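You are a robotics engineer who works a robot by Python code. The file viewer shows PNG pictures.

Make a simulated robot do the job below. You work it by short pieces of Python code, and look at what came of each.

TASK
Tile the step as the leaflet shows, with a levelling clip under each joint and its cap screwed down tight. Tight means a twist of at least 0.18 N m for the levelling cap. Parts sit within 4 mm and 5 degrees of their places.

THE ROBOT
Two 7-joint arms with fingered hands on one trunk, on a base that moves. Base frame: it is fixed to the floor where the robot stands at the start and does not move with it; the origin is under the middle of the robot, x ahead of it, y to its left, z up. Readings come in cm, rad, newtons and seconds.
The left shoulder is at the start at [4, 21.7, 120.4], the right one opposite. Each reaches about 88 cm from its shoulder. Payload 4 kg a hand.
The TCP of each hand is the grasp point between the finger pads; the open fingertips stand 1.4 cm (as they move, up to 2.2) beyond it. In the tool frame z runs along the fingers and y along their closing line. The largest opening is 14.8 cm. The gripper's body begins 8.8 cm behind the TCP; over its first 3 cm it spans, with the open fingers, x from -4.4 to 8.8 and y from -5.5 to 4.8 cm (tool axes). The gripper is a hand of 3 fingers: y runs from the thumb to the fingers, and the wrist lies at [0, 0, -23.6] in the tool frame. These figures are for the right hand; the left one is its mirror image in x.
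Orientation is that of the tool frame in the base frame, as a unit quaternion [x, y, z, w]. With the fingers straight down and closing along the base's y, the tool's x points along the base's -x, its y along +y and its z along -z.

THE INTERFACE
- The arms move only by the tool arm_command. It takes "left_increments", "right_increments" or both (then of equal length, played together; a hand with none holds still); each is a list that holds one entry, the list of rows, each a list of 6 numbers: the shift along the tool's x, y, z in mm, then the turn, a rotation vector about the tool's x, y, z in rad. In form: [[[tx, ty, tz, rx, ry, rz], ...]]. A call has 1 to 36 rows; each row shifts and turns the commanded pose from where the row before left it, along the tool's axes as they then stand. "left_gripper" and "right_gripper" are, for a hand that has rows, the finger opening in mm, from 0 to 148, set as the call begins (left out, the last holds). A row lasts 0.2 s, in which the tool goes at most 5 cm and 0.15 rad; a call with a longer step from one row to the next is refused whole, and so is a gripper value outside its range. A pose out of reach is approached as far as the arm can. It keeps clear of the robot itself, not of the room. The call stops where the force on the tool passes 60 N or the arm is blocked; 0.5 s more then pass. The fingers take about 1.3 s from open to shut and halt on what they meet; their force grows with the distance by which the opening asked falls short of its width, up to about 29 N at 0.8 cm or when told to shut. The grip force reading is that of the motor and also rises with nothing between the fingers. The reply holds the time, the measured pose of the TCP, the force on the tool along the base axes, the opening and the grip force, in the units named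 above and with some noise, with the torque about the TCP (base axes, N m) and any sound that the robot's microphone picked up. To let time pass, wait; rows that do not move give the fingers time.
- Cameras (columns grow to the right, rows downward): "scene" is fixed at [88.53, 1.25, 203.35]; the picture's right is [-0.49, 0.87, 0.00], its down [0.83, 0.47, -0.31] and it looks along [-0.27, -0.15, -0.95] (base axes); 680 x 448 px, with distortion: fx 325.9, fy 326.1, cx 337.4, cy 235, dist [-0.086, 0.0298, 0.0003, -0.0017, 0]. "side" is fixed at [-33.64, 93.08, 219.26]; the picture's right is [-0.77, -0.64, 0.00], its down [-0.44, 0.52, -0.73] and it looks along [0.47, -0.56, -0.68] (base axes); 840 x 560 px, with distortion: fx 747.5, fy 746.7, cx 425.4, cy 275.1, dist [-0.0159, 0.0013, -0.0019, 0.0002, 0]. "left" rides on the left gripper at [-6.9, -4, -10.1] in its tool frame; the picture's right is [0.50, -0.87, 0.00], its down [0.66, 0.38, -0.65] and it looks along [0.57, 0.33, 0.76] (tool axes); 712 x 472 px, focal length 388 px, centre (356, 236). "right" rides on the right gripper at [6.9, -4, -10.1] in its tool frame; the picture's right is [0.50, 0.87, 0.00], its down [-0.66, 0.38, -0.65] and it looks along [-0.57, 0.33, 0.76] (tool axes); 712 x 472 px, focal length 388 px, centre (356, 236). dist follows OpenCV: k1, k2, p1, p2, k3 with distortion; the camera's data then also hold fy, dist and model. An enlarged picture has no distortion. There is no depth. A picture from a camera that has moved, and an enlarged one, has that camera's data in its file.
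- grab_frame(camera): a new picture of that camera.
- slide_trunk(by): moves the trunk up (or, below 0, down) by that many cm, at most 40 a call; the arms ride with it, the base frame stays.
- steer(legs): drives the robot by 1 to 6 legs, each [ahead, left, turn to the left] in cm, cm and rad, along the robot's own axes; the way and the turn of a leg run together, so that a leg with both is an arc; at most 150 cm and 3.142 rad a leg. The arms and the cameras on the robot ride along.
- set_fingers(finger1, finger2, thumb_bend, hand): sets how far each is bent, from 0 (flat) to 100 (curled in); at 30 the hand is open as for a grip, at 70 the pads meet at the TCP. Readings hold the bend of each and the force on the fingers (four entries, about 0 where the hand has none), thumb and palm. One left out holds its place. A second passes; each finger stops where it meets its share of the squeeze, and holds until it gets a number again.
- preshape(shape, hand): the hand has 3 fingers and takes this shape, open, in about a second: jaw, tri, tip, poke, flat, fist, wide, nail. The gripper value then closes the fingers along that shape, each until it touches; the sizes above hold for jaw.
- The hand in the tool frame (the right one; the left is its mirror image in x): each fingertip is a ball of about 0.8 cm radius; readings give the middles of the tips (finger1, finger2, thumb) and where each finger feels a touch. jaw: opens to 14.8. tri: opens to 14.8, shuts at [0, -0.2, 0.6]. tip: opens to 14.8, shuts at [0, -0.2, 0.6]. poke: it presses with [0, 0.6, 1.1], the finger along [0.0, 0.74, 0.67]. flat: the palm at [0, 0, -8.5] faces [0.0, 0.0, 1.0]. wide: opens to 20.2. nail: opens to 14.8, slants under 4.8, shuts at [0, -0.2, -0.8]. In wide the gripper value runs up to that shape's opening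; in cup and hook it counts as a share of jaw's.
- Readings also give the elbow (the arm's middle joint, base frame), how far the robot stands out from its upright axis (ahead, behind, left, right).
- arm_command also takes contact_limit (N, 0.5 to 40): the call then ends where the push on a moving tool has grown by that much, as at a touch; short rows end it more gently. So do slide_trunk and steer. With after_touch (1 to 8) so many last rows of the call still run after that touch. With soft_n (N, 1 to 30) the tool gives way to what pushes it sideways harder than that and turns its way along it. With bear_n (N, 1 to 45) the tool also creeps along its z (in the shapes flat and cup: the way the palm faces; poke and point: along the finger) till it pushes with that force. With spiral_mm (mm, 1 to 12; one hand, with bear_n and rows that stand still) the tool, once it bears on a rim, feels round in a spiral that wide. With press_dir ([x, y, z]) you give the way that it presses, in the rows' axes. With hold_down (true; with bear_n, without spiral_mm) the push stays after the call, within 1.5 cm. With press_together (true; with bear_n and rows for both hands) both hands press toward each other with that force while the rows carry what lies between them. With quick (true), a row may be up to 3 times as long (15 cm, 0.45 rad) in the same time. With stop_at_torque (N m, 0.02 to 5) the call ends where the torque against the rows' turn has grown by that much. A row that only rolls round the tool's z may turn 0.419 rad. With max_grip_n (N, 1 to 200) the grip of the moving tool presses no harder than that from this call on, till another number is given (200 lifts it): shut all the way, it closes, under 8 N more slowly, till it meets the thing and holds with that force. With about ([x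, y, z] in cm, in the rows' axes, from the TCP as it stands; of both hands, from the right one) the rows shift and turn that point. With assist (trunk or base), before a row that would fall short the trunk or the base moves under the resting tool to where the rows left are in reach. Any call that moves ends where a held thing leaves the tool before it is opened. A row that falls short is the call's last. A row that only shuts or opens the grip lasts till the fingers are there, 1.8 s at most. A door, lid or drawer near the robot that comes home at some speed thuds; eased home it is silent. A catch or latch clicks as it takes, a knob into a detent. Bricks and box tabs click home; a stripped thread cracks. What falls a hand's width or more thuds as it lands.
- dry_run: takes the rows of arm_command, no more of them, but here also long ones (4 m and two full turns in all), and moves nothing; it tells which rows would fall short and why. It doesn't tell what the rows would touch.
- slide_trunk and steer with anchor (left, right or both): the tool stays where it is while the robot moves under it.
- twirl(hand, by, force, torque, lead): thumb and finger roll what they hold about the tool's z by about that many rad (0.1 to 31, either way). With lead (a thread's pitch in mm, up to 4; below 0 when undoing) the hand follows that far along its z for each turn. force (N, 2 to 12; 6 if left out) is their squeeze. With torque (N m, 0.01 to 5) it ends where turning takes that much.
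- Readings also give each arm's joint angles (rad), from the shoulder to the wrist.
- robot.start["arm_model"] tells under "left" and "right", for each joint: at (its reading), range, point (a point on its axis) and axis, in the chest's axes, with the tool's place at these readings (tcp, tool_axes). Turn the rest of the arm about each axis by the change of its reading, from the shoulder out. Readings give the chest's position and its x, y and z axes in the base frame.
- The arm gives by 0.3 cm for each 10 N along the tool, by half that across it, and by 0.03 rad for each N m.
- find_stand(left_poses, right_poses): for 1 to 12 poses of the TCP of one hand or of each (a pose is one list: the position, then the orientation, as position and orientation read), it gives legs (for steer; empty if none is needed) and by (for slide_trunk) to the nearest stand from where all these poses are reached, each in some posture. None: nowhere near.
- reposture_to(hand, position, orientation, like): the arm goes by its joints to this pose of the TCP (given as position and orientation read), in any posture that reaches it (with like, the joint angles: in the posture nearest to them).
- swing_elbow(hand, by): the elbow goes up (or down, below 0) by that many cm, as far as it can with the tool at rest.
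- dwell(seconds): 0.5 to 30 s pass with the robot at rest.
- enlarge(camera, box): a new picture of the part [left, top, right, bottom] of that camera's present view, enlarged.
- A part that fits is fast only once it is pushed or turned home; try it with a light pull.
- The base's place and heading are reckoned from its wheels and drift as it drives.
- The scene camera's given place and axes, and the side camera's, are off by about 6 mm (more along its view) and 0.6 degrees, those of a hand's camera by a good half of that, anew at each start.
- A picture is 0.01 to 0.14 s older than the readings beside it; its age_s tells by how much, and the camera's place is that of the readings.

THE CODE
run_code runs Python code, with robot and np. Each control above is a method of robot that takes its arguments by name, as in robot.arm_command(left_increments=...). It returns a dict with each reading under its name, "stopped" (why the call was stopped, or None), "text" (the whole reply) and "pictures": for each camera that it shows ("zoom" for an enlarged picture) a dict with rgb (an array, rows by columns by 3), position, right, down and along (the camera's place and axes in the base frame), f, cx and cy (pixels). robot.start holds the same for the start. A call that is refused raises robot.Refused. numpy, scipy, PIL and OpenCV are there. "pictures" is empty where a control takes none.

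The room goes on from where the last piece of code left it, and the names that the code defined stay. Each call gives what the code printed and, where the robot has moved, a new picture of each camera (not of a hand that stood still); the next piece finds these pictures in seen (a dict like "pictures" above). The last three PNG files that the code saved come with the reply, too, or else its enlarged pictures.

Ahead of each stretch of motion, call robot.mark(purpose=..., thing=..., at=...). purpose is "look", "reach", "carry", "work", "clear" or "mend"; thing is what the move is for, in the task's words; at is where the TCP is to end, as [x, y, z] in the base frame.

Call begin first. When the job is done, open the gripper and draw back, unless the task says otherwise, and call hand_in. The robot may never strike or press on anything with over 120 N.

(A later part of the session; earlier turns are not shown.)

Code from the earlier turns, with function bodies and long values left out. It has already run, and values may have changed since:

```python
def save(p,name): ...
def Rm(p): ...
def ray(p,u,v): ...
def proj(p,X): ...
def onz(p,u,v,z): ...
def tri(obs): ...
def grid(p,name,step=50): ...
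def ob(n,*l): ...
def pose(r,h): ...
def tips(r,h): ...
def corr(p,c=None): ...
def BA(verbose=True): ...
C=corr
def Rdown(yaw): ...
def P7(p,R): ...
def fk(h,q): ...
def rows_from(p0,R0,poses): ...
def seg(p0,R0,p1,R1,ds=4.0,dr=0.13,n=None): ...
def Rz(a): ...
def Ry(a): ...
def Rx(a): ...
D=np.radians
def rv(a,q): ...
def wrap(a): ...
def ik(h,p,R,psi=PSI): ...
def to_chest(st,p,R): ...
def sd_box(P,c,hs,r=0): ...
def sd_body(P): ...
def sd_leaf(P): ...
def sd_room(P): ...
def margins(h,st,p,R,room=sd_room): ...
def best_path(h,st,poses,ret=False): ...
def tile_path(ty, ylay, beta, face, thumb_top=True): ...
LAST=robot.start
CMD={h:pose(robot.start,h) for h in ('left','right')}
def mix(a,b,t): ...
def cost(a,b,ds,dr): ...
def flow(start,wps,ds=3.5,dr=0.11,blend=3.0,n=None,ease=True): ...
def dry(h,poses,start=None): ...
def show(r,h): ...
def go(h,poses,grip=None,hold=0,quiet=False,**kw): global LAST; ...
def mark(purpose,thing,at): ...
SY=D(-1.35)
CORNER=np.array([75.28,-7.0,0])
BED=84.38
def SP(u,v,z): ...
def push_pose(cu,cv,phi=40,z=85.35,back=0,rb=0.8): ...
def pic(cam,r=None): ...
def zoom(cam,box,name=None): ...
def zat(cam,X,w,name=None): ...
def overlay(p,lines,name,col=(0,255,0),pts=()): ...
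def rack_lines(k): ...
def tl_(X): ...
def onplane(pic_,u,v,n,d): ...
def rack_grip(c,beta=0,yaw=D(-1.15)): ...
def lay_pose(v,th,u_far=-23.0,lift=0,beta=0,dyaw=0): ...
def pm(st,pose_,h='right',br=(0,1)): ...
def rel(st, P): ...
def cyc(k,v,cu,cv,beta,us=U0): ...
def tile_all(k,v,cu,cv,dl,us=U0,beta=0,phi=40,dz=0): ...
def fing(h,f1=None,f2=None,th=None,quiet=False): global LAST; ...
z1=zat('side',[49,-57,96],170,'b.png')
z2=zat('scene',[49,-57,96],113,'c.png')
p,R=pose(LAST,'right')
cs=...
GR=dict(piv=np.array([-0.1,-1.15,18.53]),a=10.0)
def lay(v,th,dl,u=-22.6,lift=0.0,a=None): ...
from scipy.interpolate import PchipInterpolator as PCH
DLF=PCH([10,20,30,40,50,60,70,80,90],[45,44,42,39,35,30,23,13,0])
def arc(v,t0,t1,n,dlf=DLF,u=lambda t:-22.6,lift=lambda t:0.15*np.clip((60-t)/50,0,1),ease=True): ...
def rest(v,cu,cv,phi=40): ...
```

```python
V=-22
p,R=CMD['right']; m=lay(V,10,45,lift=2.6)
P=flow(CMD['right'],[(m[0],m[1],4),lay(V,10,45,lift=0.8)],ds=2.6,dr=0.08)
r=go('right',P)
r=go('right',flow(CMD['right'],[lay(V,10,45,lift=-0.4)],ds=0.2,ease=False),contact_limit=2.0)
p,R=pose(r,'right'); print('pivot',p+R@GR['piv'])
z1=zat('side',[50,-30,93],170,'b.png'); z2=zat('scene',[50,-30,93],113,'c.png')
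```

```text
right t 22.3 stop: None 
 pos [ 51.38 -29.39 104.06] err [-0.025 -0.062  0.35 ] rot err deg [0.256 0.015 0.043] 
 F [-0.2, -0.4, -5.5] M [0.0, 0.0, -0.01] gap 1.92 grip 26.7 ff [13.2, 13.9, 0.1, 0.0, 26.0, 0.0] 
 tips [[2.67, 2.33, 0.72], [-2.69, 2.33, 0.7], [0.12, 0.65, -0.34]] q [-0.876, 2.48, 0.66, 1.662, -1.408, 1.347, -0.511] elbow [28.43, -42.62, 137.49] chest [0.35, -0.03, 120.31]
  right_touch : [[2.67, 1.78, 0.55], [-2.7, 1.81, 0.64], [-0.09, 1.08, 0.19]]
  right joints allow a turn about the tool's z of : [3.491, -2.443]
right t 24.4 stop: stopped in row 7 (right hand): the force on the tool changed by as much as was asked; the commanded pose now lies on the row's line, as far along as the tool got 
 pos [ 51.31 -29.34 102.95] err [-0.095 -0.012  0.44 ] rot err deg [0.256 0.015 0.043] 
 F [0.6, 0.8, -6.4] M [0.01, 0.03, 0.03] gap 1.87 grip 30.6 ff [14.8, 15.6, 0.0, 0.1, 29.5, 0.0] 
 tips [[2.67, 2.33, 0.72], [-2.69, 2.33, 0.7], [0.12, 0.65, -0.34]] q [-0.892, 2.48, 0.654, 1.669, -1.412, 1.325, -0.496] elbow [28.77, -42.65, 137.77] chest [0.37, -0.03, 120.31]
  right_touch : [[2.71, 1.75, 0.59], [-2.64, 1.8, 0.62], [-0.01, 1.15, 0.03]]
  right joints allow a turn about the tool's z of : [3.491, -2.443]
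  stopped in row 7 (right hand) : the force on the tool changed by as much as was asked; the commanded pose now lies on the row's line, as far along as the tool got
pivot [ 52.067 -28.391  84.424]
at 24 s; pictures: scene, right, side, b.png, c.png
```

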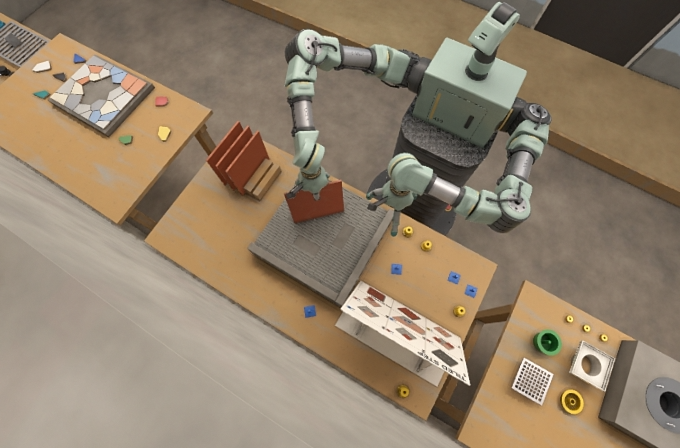

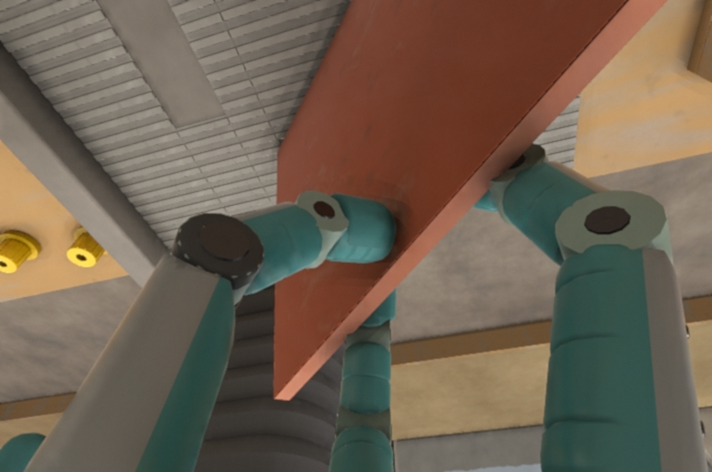

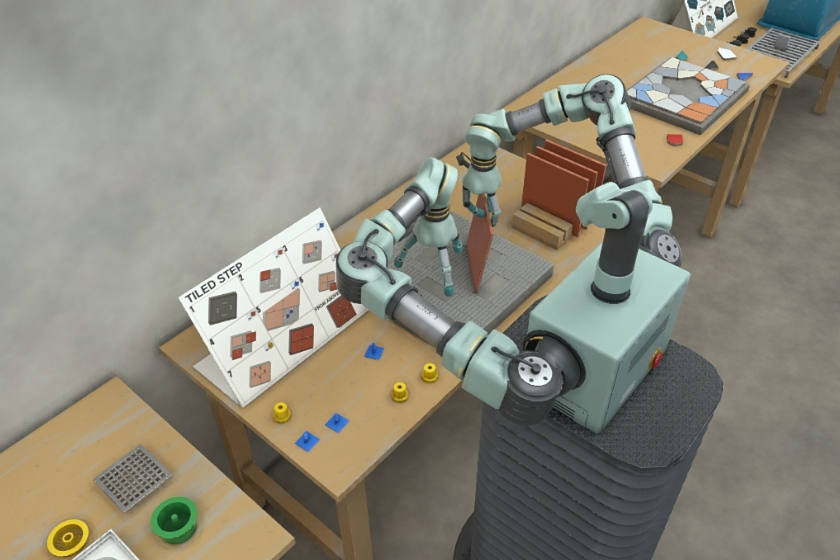

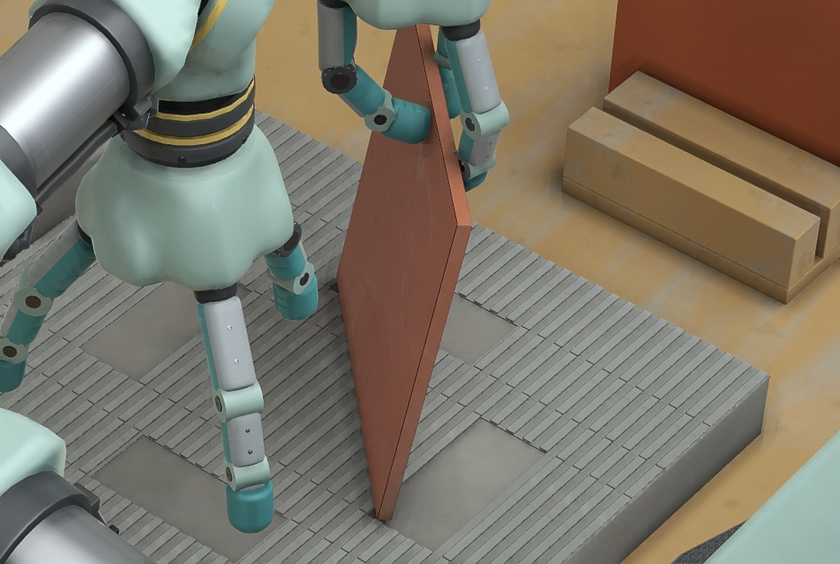

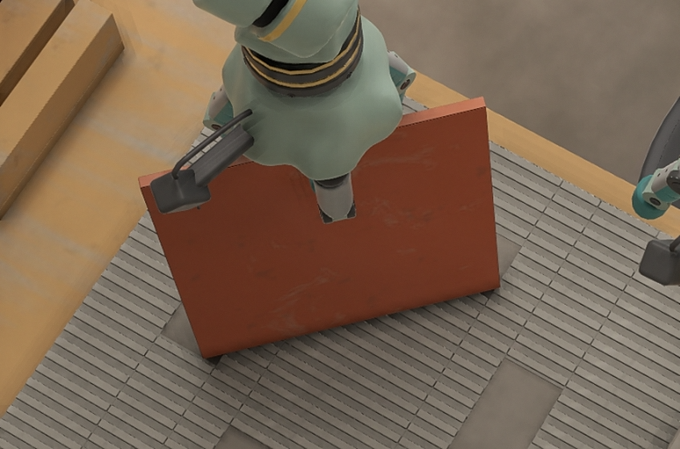

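```python
P=arc(V,10,60,13); print(dry('right',P+arc(V,60,90,8)+rest(V,-10,-10)))
r=go('right',P)
p,R=pose(r,'right'); print('pivot',p+R@GR['piv'])
z1=zat('side',[45,-30,90],170,'b.png'); z2=zat('scene',[45,-30,90],113,'c.png')
```

```text
every row is in reach
right t 27.4 stop: None 
 pos [ 39.26 -35.77  95.6 ] err [ 0.15  -0.061  0.19 ] rot err deg [0.048 0.024 0.098] 
 F [-0.6, -0.2, -3.8] M [-0.06, 0.06, 0.03] gap 1.86 grip 30.5 ff [16.7, 16.0, 0.0, 0.0, 28.9, 0.0] 
 tips [[2.71, 2.53, 0.6], [-2.68, 2.48, 0.69], [-0.06, 0.74, -0.7]] q [-0.674, 1.162, 0.56, 2.356, -2.182, 0.946, -0.216] elbow [-1.89, -55.88, 108.55] chest [0.12, -0.22, 120.46]
  right_touch : [[2.68, 2.02, 0.49], [-2.7, 1.98, 0.53], [0.07, 1.32, -0.05]]
  right joints allow a turn about the tool's z of : [4.189, -2.967]
pivot [ 52.301 -28.49   84.571]
at 27 s; pictures: scene, right, side, b.png, c.png
```

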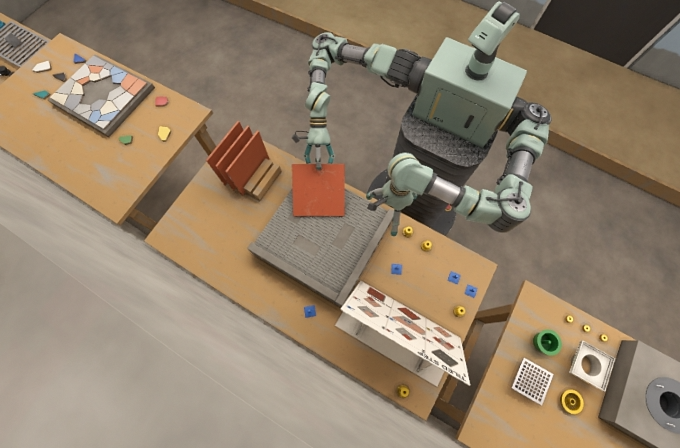

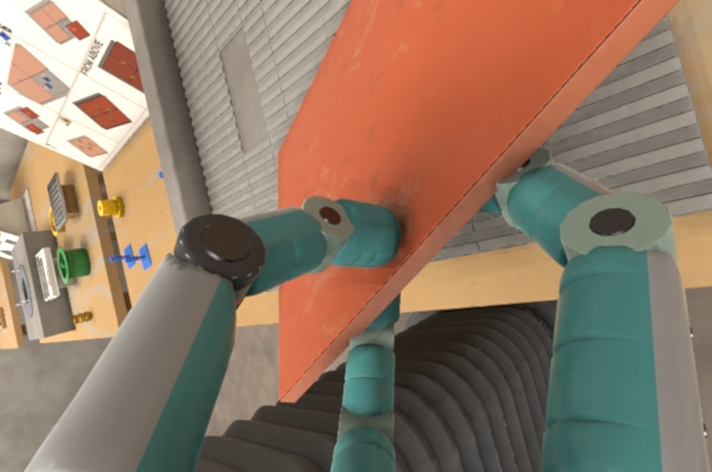

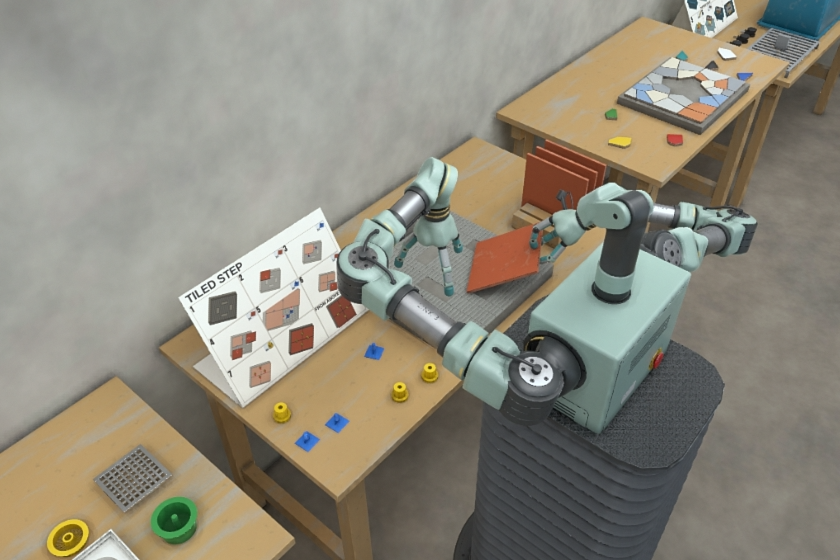

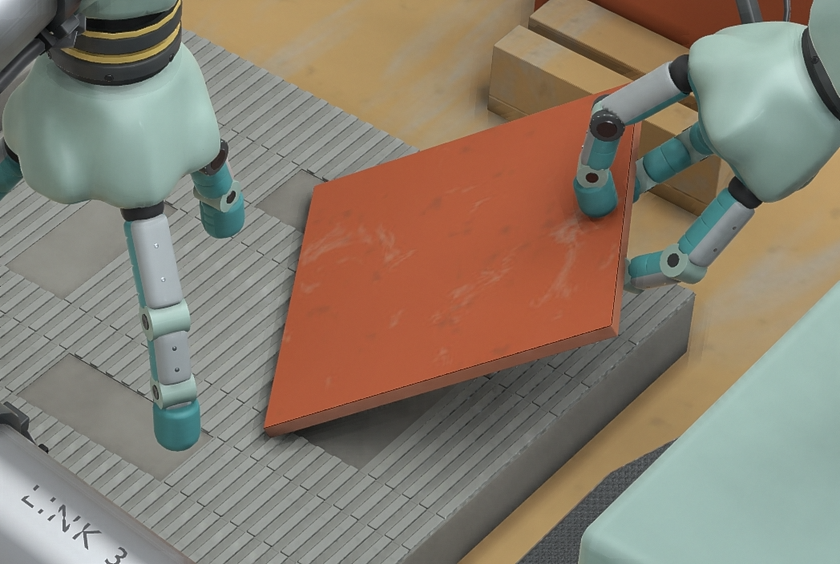

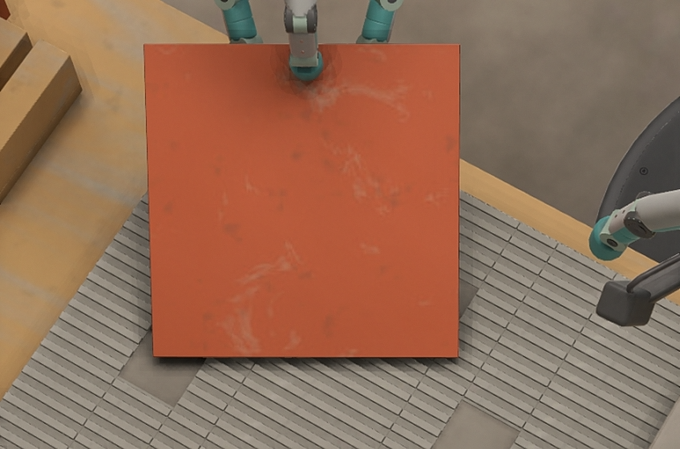

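```python
P=arc(V,60,90,13)
r=go('right',P,hold=2)
p,R=pose(r,'right'); print('pivot',p+R@GR['piv'])
z1=zat('side',[42,-30,85],170,'b.png'); z2=zat('scene',[42,-30,85],113,'c.png')
```

```text
right t 31.4 stop: None 
 pos [ 33.85 -28.15  86.52] err [ 0.127 -0.023  0.055] rot err deg [-0.141 -0.128 -0.249] 
 F [-1.1, 1.8, -2.1] M [0.1, 0.02, 0.04] gap 1.83 grip 32.0 ff [17.1, 16.0, 0.1, 0.0, 30.5, 0.0] 
 tips [[2.71, 2.53, 0.6], [-2.67, 2.52, 0.63], [-0.06, 0.74, -0.7]] q [-0.681, -0.028, 0.262, 2.363, -2.553, 0.396, -0.651] elbow [-16.63, -21.4, 90.14] chest [0.19, -0.1, 120.39]
  left_mean force : [-0.09, -0.12, 0.01]
  right_mean force : [0.25, 0.01, -3.89]
  right_touch : [[2.7, 2.01, 0.52], [-2.54, 1.97, 0.52], [-0.01, 1.25, 0.05]]
  right joints allow a turn about the tool's z of : [0.349, -2.618]
pivot [ 52.298 -28.57   84.477]
at 31 s; pictures: scene, right, side, b.png, c.png
```

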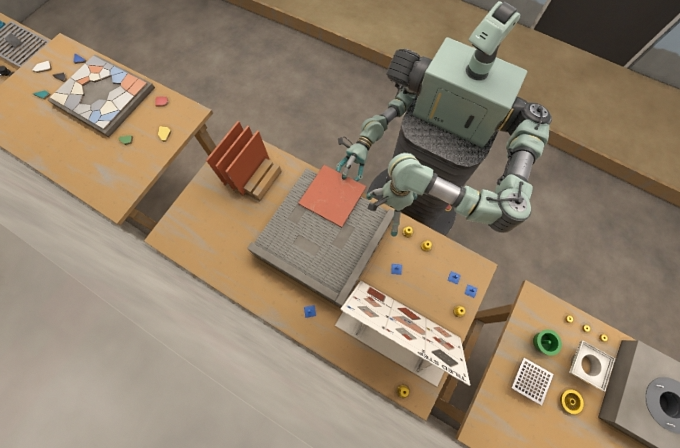

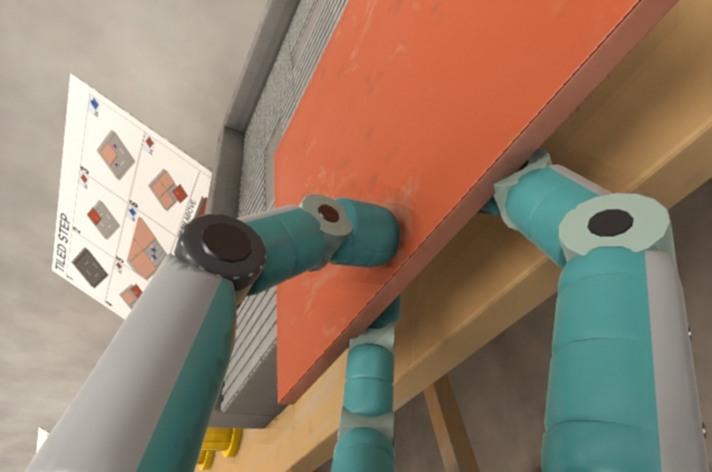

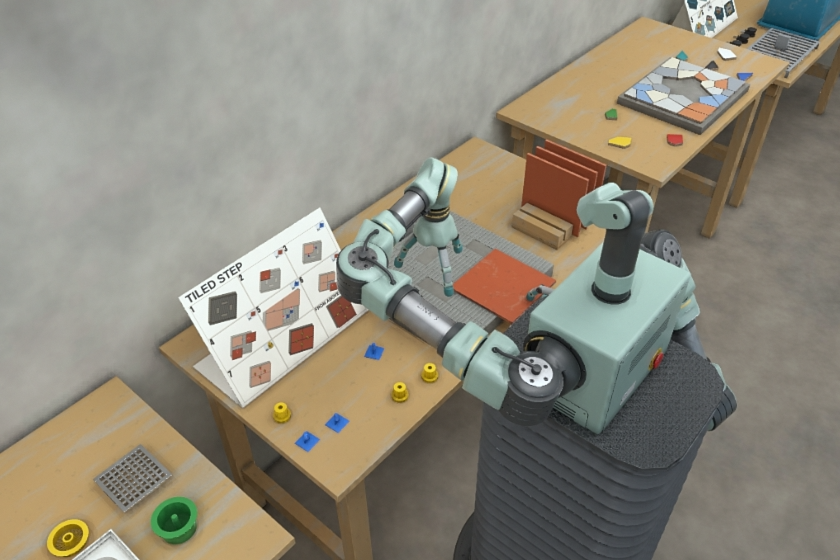

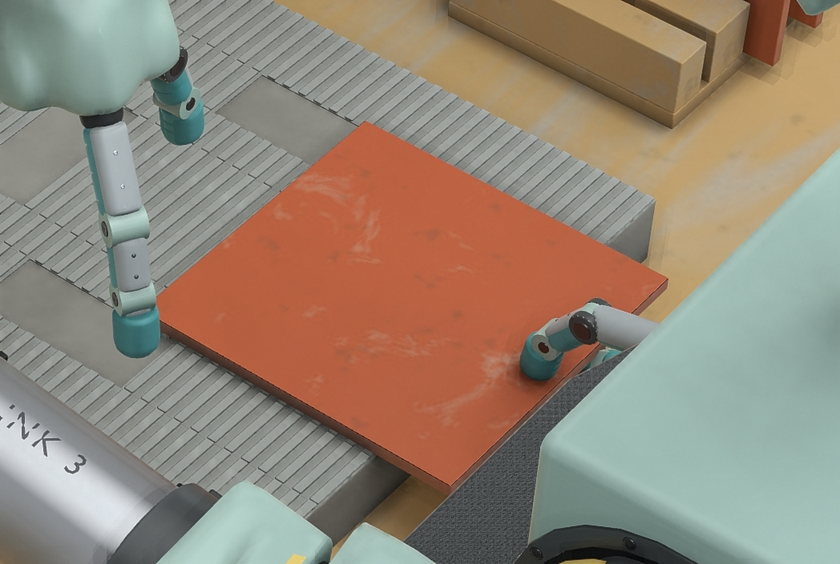

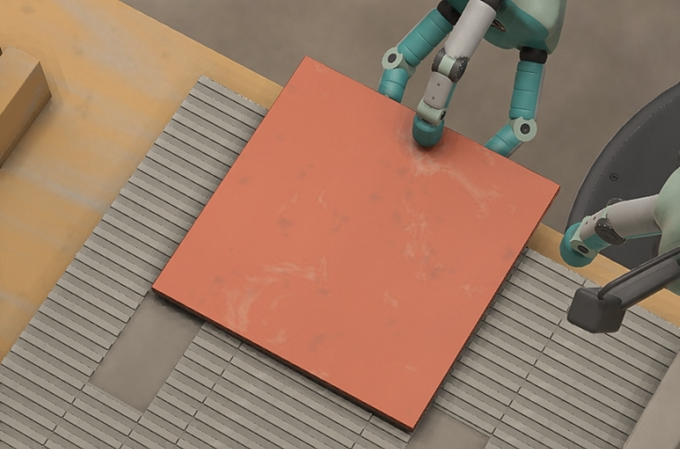

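```python
def toS(X): return Rz(-SY)@(np.array(X)-CORNER)
for a_,b_ in [((668,280),(307,56)),((452,487),(560,184)),((366,122),(153,289))]:
    X,e=tri([(C(z1),*a_),(C(z2),*b_)]); print(X,e,toS(X))
cs=np.array([toS(onz(C(z2),u,v,85.2)) for u,v in [(307,56),(560,184),(414,428),(153,289)]]); print(cs,cs.mean(0))
cu,cv=cs.mean(0)[:2]
p,R=CMD['right']
def push_pose(cu,cv,phi=40,z=85.4,back=0,rb=0.9):
    R=Rz(SY+D(45))@Ry(-D(90-phi))@Rdown(np.pi); m=SP(cu-(10+rb)/2-back,cv-(10+rb)/2-back,z)
    return m-R@np.array([0,4.1,0.6]),R
w1=(p+[-4.2,-0.5,0.3],R,1.2); w2=mix((p+[-4.2,-0.5,0.3],R),push_pose(cu,cv,z=87.5,back=1),0.3); w2=(np.array([w2[0][0]-1.2,w2[0][1],92.3]),w2[1],2)
P=[CMD['right']]*3+flow(CMD['right'],[w1,w2,(*push_pose(cu,cv,z=87.6,back=1.0),1),push_pose(cu,cv,z=86.3,back=0.8)],ds=2.2,dr=0.11)
TIP=np.array([[7.1,4.1,.6],[-7.1,4.1,.6],[0,-8.2,.6]])
for pp,RR in P[3:]:
    t=pp+TIP@RR.T; print(toS(t[0])-[cu,cv,0],toS(t[1])-[cu,cv,0])
print(len(P),dry('right',P+[push_pose(cu,cv),push_pose(-10,-10)]))
```

```text
[ 31.897 -38.246  85.168] [0.0, 0.0] [-42.635 -32.259  85.168]
[ 32.066 -18.521  85.166] [0.03, 0.03] [-42.93  -12.535  85.166]
[ 51.843 -38.465  85.174] [0.06, 0.06] [-22.689 -32.009  85.174]
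[[-42.619 -32.248  85.2  ]
 [-42.933 -12.553  85.2  ]
 [-23.014 -12.19   85.2  ]
 [-22.644 -31.945  85.2  ]] [-32.803 -22.234  85.2  ]
[-9.46  -7.123 82.402] [-9.46   7.077 82.402]
[-11.447  -7.408  82.55 ] [-11.45    6.792  82.549]
[-12.052  -7.952  84.057] [-12.84    6.225  83.861]
[-11.315  -8.486  86.117] [-13.248   5.576  85.689]
[-10.442  -8.996  87.833] [-13.547   4.848  87.232]
[-9.248 -9.467 88.454] [-13.517   4.058  87.747]
[-7.859 -9.899 88.374] [-13.266   3.211  87.631]
[ -6.466 -10.295  88.252] [-12.972   2.306  87.542]
[ -5.077 -10.658  88.106] [-12.635   1.348  87.499]
[ -3.699 -10.988  87.936] [-12.247   0.342  87.502]
[ -2.333 -11.287  87.742] [-11.802  -0.707  87.547]
[ -1.36  -11.389  87.087] [-11.395  -1.343  87.084]
[ -1.23 -11.27  86.3 ] [-11.27  -1.23  86.3 ]
16 right hand would fall short: row 7, 8, 9, 10, 11 (row 7: joint 4 at its end (1 is at the shoulder); short by 0.5 cm and 0.017 rad; another posture of the arm reaches the last pose; with assist the robot looks for a place from which the rows are in reach)
at 31 s; pictures: scene, side
```

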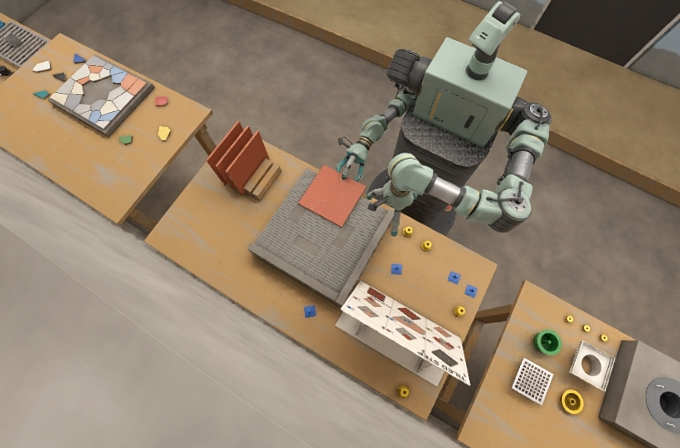

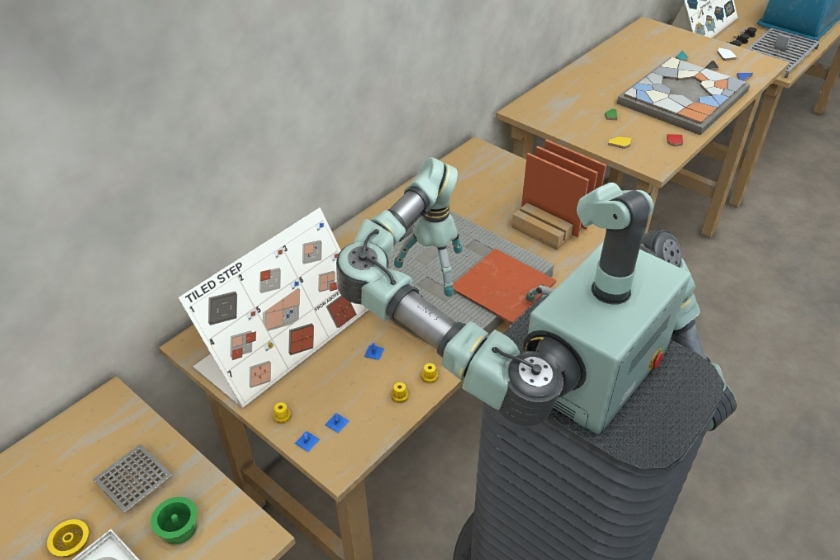

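```python
def fpose(u,v,z,yaw,phi):
    R=Rz(SY+D(yaw))@Ry(-D(90-phi))@Rdown(np.pi); return SP(u,v,z)-R@np.array([0,4.1,0.6]),R
def round_corner(cu,cv,zend=86.3,start=None):
    s=start or CMD['right']
    W=[(*fpose(cu-12.6,cv-0.8,82.8,2,10),1.2),(*fpose(cu-13.2,cv-5.0,85.2,17,13),2),(*fpose(cu-9.2,cv-6.6,86.8,36,24),2),fpose(cu-6.2,cv-6.2,zend,45,32)]
    return [s]*3+flow(s,W,ds=2.2,dr=0.11)
P=round_corner(cu,cv)
for pp,RR in P[3:]:
    t=pp+TIP@RR.T; print(toS(t[0])-[cu,cv,0],toS(t[1])-[cu,cv,0])
res=dry('right',P+[push_pose(cu,cv,32),push_pose(-10,-10,32)]); print(len(P),res)
if 'every' in res:
    mark('clear','tile',P[6][0]); r=go('right',P[:6],grip=148,quiet=False) if False else None
    mark('reach','tile',P[-1][0]); r=go('right',P,grip=148)
    z1=zat('side',[42,-32,85],170,'b.png'); z2=zat('scene',[42,-30,85],113,'c.png')
```

```text
[-9.461 -7.222 82.454] [-9.598  6.977 82.454]
[-11.445  -7.696  82.698] [-11.838   6.498  82.698]
[-11.988  -9.081  83.512] [-13.569   5.031  83.492]
[-11.47  -10.655  84.486] [-14.545   3.207  84.464]
[-10.492 -11.709  85.286] [-14.98    1.763  85.234]
[ -8.881 -12.052  85.82 ] [-14.643   0.926  85.715]
[ -7.144 -12.208  86.275] [-14.105   0.168  86.172]
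[ -5.379 -12.24   86.621] [-13.458  -0.563  86.566]
[ -3.47  -11.898  86.602] [-12.526  -0.961  86.563]
[ -1.976 -11.462  86.41 ] [-11.685  -1.1    86.385]
[ -1.18 -11.22  86.3 ] [-11.22  -1.18  86.3 ]
14 every row is in reach
right t 36.7 stop: None 
 pos [ 37.   -33.59  90.09] err [ 0.178 -0.231 -0.005] rot err deg [-0.043 -0.186  0.054] 
 F [-0.4, -0.2, -0.4] M [-0.03, -0.03, 0.01] gap 14.83 grip 0.1 ff [0.0, 0.1, 0.1, 0.0, 0.0, 0.1] 
 tips [[7.12, 4.14, 0.65], [-7.14, 4.25, 0.67], [0.0, -8.13, 0.63]] q [-0.81, 1.182, 0.394, 2.173, -1.529, 0.543, -0.932] elbow [-3.19, -55.86, 109.59] chest [0.14, -0.09, 120.53]
  right joints allow a turn about the tool's z of : [4.189, -2.094]
at 37 s; pictures: scene, right, side, b.png, c.png
```

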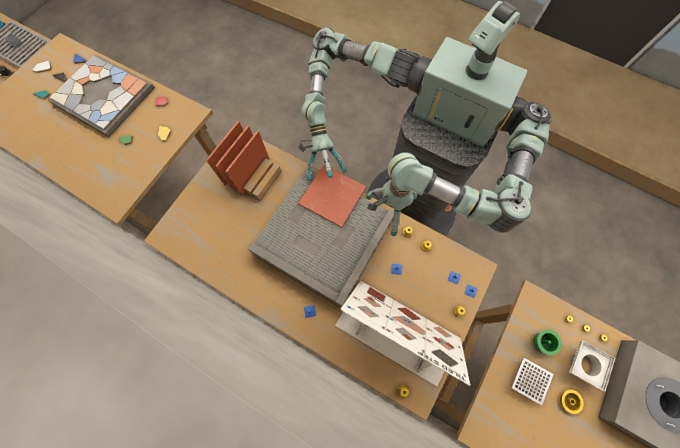

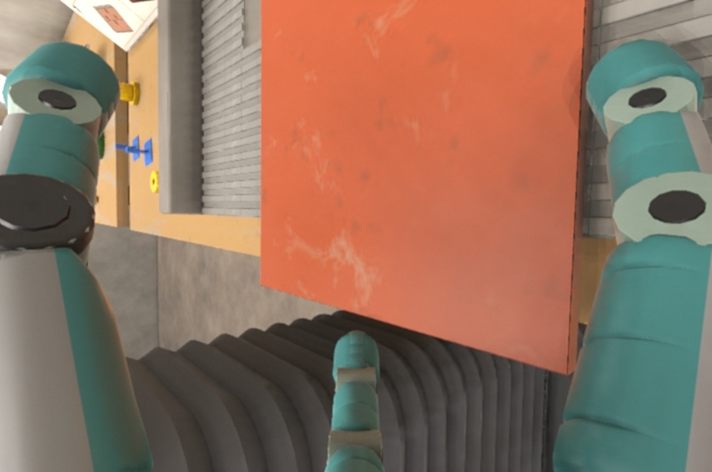

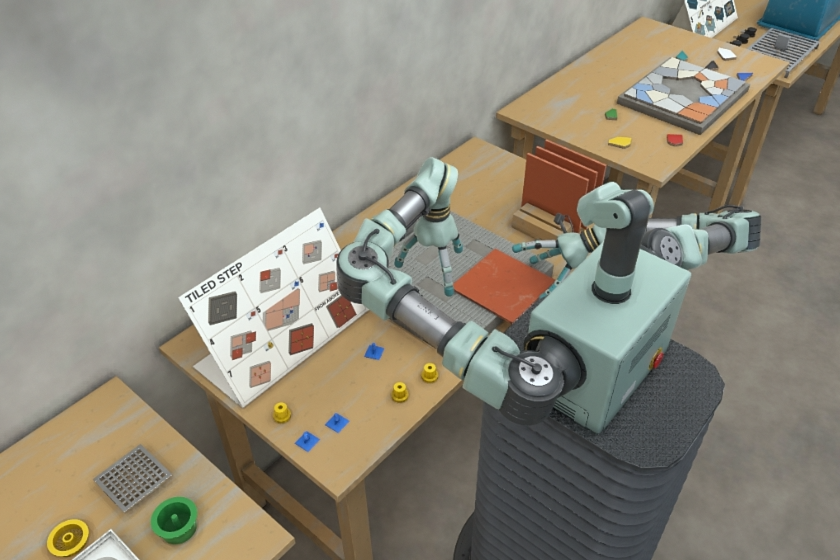

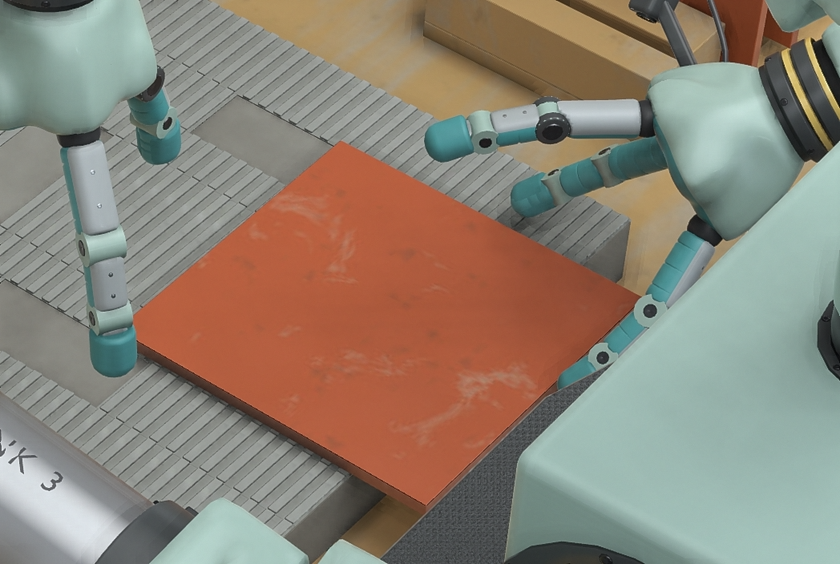

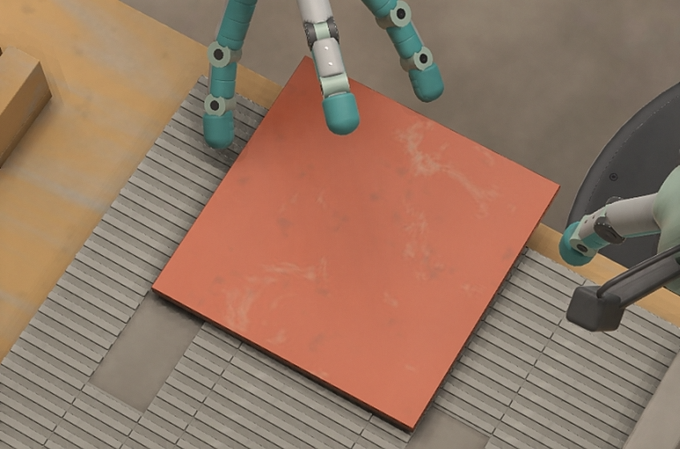

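```python
r=go('right',flow(CMD['right'],[fpose(cu-6.2,cv-6.2,84.9,45,32)],ds=0.2,ease=False),contact_limit=2.5)
print(toS(tips(r,'right')[0]),toS(tips(r,'right')[1]))
p,R=pose(r,'right'); print([None if t is None else p+R@np.array(t) for t in r.get('right_touch',[])])
z1=zoom('right',[500,10,712,150],'b.png')
```

```text
right t 39.0 stop: stopped in row 8 (right hand): the force on the tool changed by as much as was asked; the commanded pose now lies on the row's line, as far along as the tool got 
 pos [ 36.95 -33.45  89.23] err [ 0.128 -0.091  0.535] rot err deg [-0.214 -0.331 -0.07 ] 
 F [0.3, -0.3, 1.0] M [-0.08, -0.05, 0.03] gap 14.78 grip 0.1 ff [1.0, 0.1, 0.0, 0.0, 0.0, 0.1] 
 tips [[7.13, 3.97, 0.49], [-7.14, 4.25, 0.67], [0.0, -8.13, 0.63]] q [-0.784, 1.176, 0.346, 2.155, -1.527, 0.527, -0.956] elbow [-3.5, -55.76, 109.18] chest [0.16, -0.09, 120.53]
  right_touch : [[7.41, 4.79, 1.24], None, None]
  right joints allow a turn about the tool's z of : [4.363, -1.92]
  stopped in row 8 (right hand) : the force on the tool changed by as much as was asked; the commanded pose now lies on the row's line, as far along as the tool got
[-33.835 -33.599  85.649] [-43.908 -23.494  85.22 ]
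[array([ 41.008, -39.86 ,  84.558]), None, None]
at 39 s; pictures: scene, right, side, b.png
```

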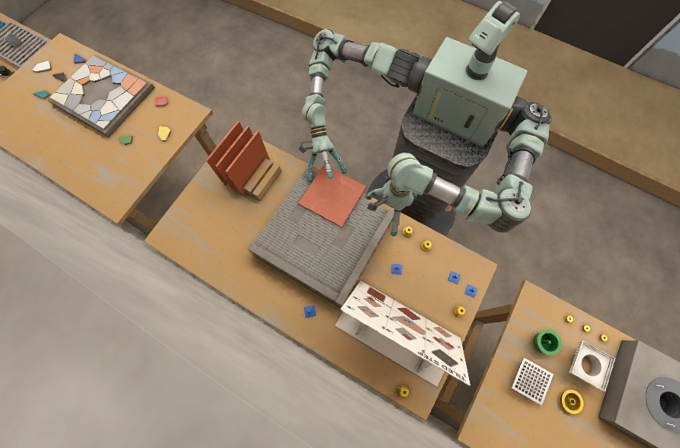

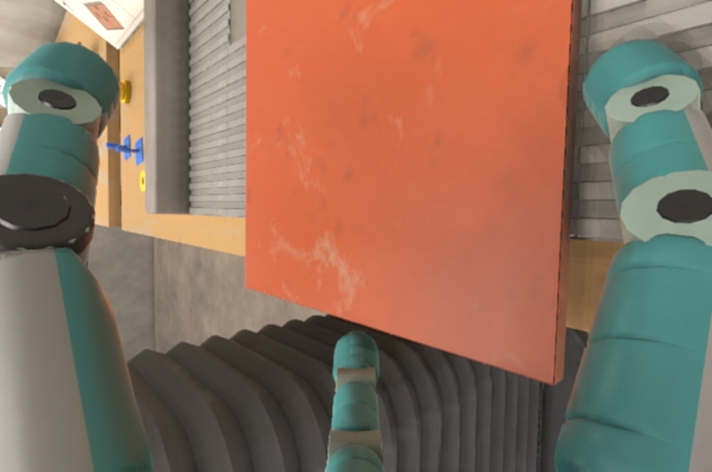

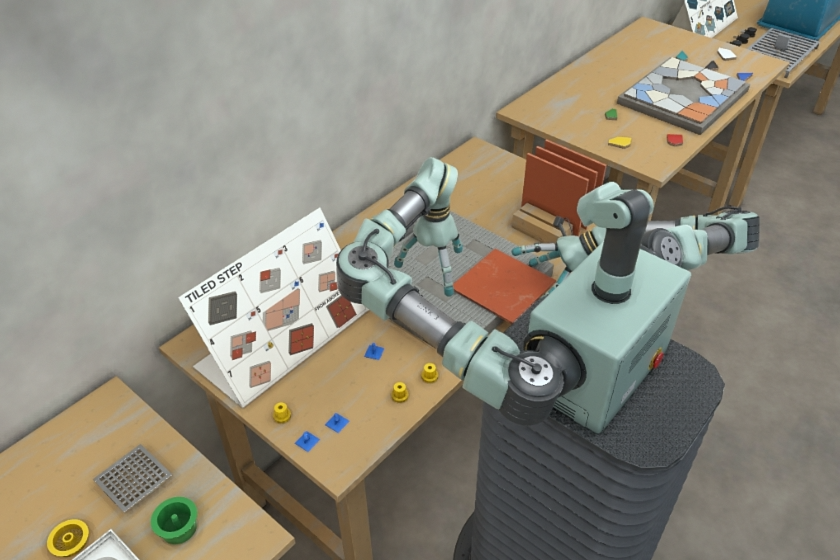

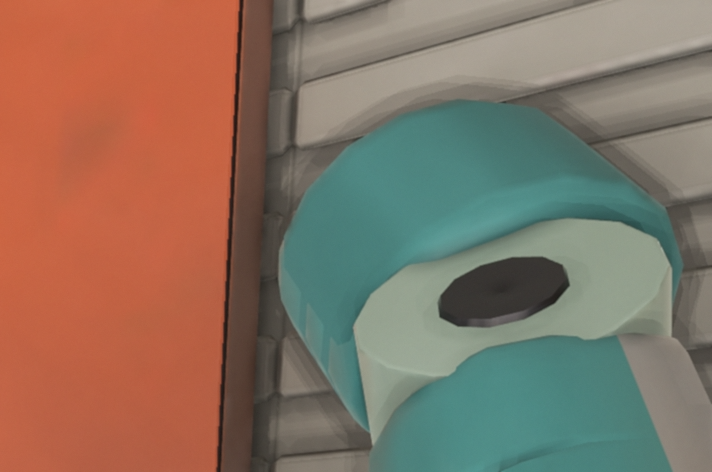

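```python
ZP=85.6
def pp_(cu,cv,z=None,phi=32,yaw=45): return fpose(cu-5.5,cv-5.5,z or ZP,yaw,phi)
mark('work','tile',pp_(-10,-10)[0])
P=flow(CMD['right'],[(*pp_(cu+0.3,cv+0.3),0.5),pp_(cu+8,cv+4.3)],ds=1.0)
r=go('right',P,hold=2)
z1=zat('side',[50,-28,85],170,'b.png'); z2=zat('scene',[50,-26,85],113,'c.png')
```

```text
right t 42.4 stop: None 
 pos [ 45.46 -28.64  89.48] err [-0.178 -0.075  0.085] rot err deg [ 0.373  1.04  -0.153] 
 F [-1.9, -3.0, 5.6] M [0.1, 0.41, -0.04] gap 14.78 grip 0.0 ff [2.2, 6.1, 0.0, 0.1, 0.1, 0.1] 
 tips [[6.97, 4.16, 0.58], [-6.95, 3.93, 0.73], [0.0, -8.13, 0.63]] q [-0.045, 1.159, -0.255, 2.07, -1.895, 0.642, -0.559] elbow [6.26, -54.87, 105.4] chest [0.12, -0.11, 120.53]
  left_mean force : [-0.24, -0.09, 0.18]
  right_mean force : [-3.01, -3.43, 4.52]
  right_touch : [[6.61, 4.25, 1.06], [-6.87, 4.49, 1.14], None]
  right joints allow a turn about the tool's z of : [4.538, -2.618]
at 42 s; pictures: scene, right, side, b.png, c.png
```

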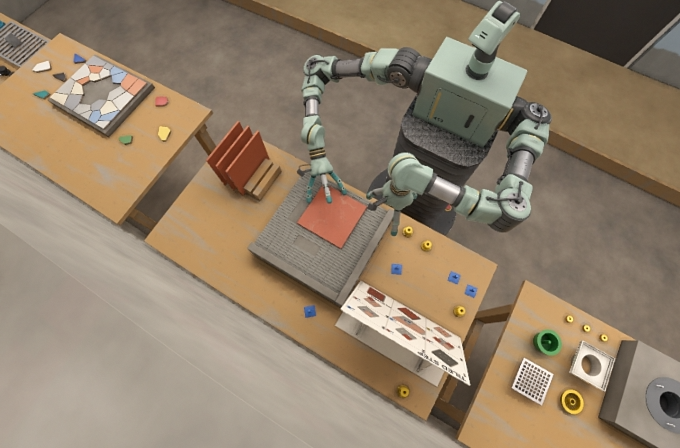

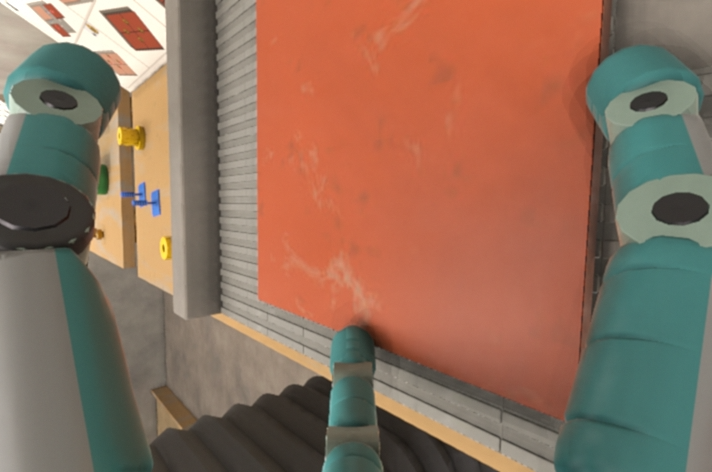

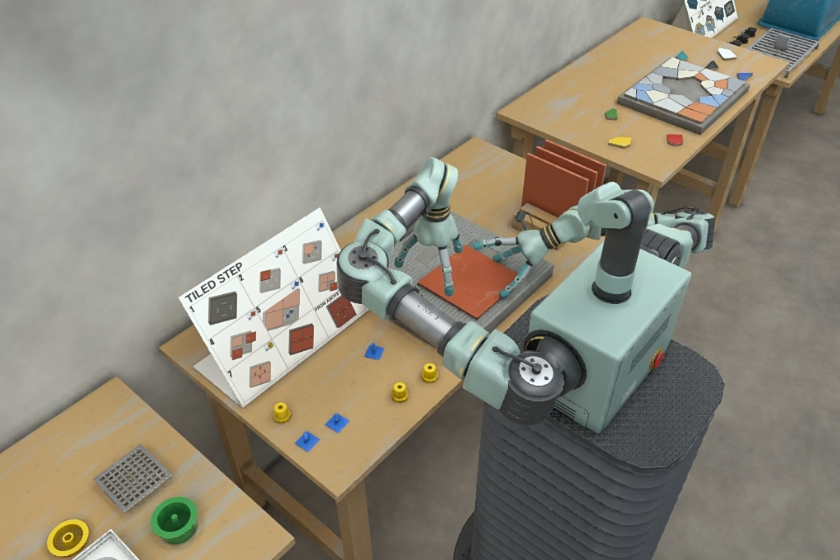

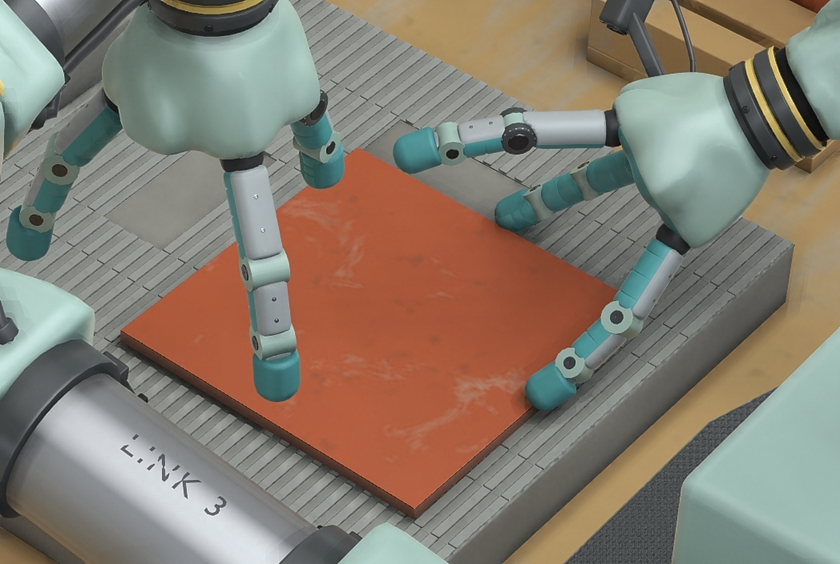

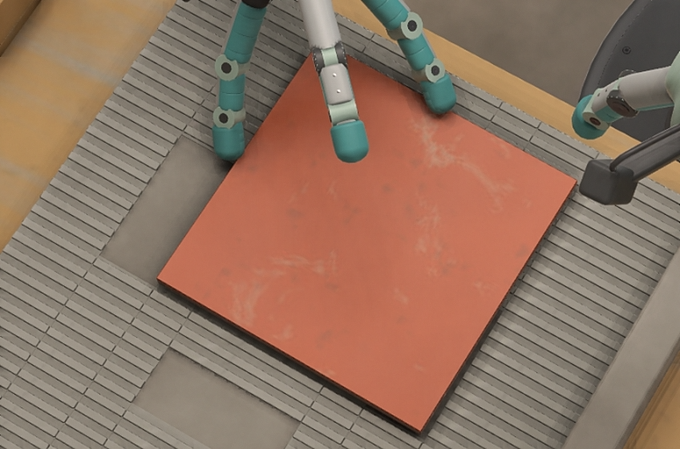

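```python
def tile_fit(cs):
    cs=np.array(cs)[:,:2]; return cs
cs=np.array([toS(onz(C(z2),u,v,85.17)) for u,v in [(577,181),(420,432),(158,279)]]); print(cs, (cs[0]+cs[2])/2)
print([toS(t) for t in tips(LAST,'right')[:2]])
p,R=pose(LAST,'right'); print([toS(p+R@np.array(t)) for t in LAST['right_touch'][:2]])
```

```text
[[-35.274  -7.958  85.17 ]
 [-15.356  -8.149  85.17 ]
 [-15.579 -27.907  85.17 ]] [-25.426 -17.933  85.17 ]
[array([-25.672, -28.462,  85.54 ]), array([-35.308, -18.419,  85.893])]
[array([-25.677, -27.952,  85.213]), array([-35.228, -18.435,  85.2  ])]
at 42 s; pictures: none, as the robot has not moved
```

```python
ZP=85.25
cu,cv=-25.43,-17.93
P=flow(CMD['right'],[(*pp_(cu-0.35,cv-0.1,85.45),0.2),(*pp_(cu-0.3,cv-0.1),0.2)],ds=0.5,ease=False)
P+=flow(P[-1],[pp_(-11.6,-10.9)],ds=1.1)
r=go('right',P,hold=2)
print([toS(t) for t in tips(LAST,'right')[:2]])
p,R=pose(LAST,'right'); print([None if t is None else toS(p+R@np.array(t)) for t in LAST['right_touch'][:2]])
z1=zat('side',[62,-20,85],170,'b.png'); z2=zat('scene',[62,-20,85],113,'c.png')
```

```text
right t 47.3 stop: None 
 pos [ 58.83 -22.27  89.8 ] err [-0.172 -0.426  0.755] rot err deg [-0.955  0.398 -0.536] 
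 F [-7.4, -6.0, 15.8] M [-0.62, 0.43, -0.22] gap 14.79 grip 0.2 ff [19.4, 16.7, 0.0, 0.0, 0.0, 0.1] 
 tips [[7.51, 4.22, 0.38], [-7.39, 4.11, 0.48], [0.0, -8.13, 0.63]] q [0.518, 0.82, -0.564, 1.751, -2.164, 0.922, -0.565] elbow [18.98, -47.3, 98.77] chest [0.05, -0.12, 120.4]
  left_mean force : [-0.05, -0.08, 0.07]
  right_mean force : [-7.43, -5.09, 15.3]
  right_touch : [[7.86, 4.71, 0.85], [-7.6, 4.76, 1.0], None]
  right joints allow a turn about the tool's z of : [4.363, -4.014]
[array([-12.216, -22.417,  86.107]), array([-22.551, -11.683,  86.036])]
[array([-11.876, -22.58 ,  85.443]), array([-22.635, -11.479,  85.206])]
at 47 s; pictures: scene, right, side, b.png, c.png
```

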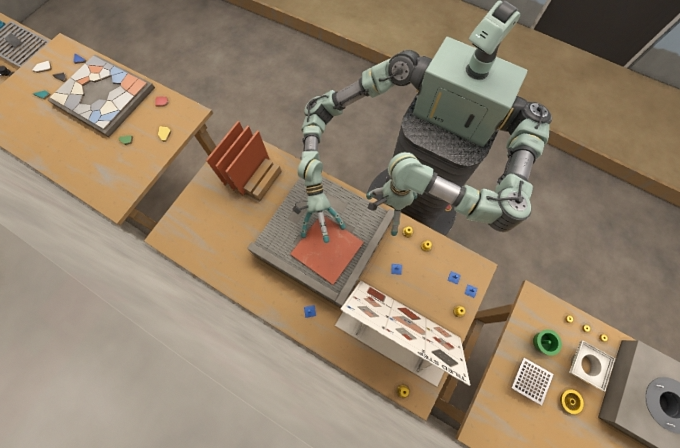

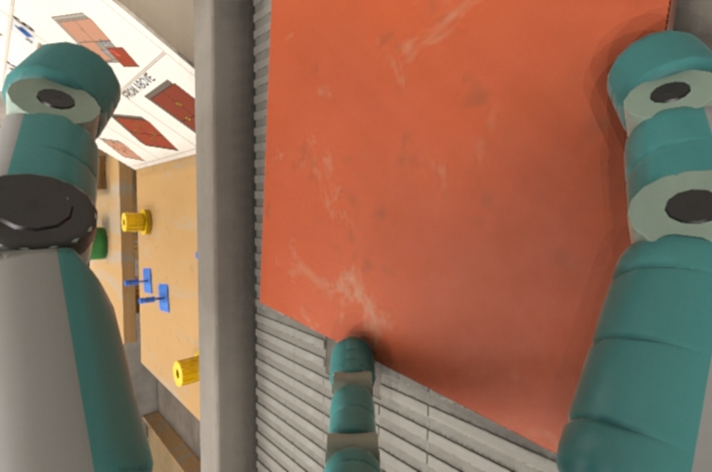

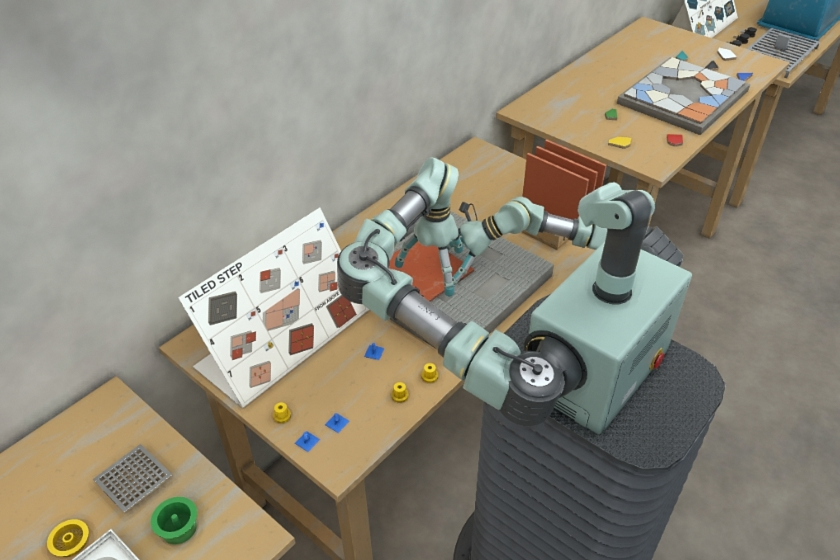

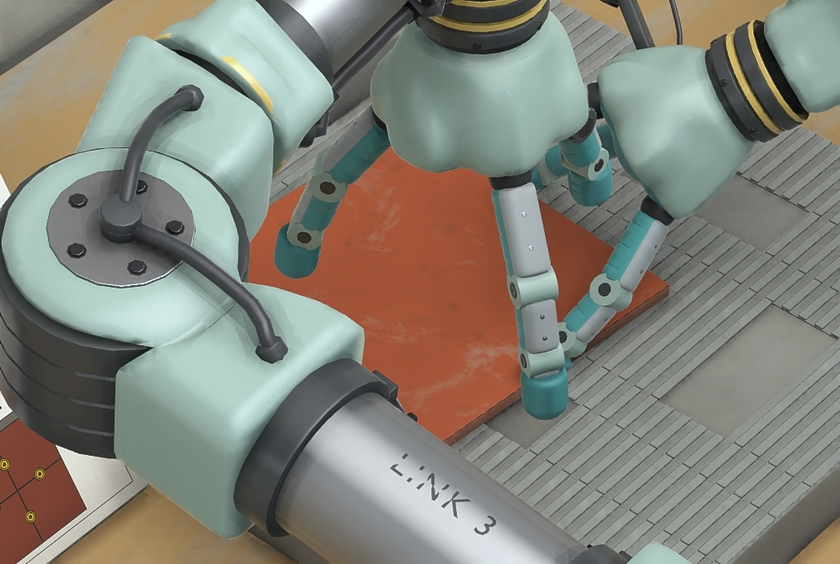

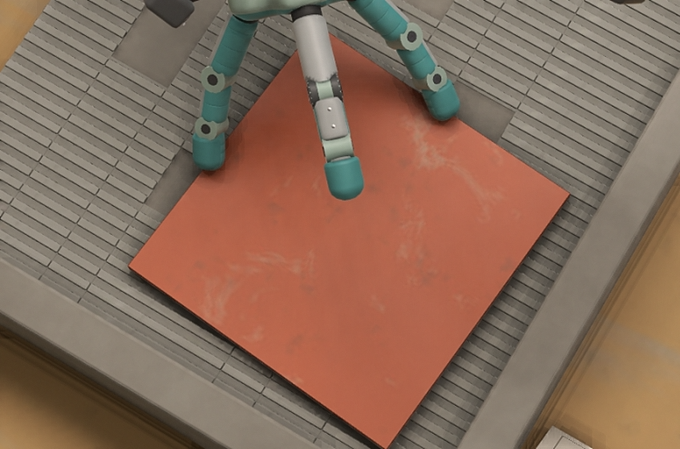

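```python
cs=np.array([toS(onz(C(z2),u,v,85.17)) for u,v in [(569,196),(386,448),(130,267)]]); ctr=(cs[0]+cs[2])/2; print(cs,ctr)
e=cs[1]-cs[0]; e2=cs[1]-cs[2]; print(np.degrees(np.arctan2(e[1],e[0])),np.degrees(np.arctan2(e2[1],e2[0]))-90,np.linalg.norm(e),np.linalg.norm(e2))
z3=zat('scene',SP(-2,-5,85),60,'a.png')
overlay(z2,[[SP(-38,0,84.4),SP(0,0,84.4),SP(0,-38,84.4)],[SP(-38,0,87.2),SP(0,0,87.2),SP(0,-38,87.2)]],'b.png')
```

```text
[[-21.836  -1.953  85.17 ]
 [ -2.275  -3.697  85.17 ]
 [ -3.845 -23.304  85.17 ]] [-12.84  -12.628  85.17 ]
-5.096843601329116 -4.576577166963105 19.638185018877543 19.6693633525356
at 47 s; pictures: a.png, b.png
```

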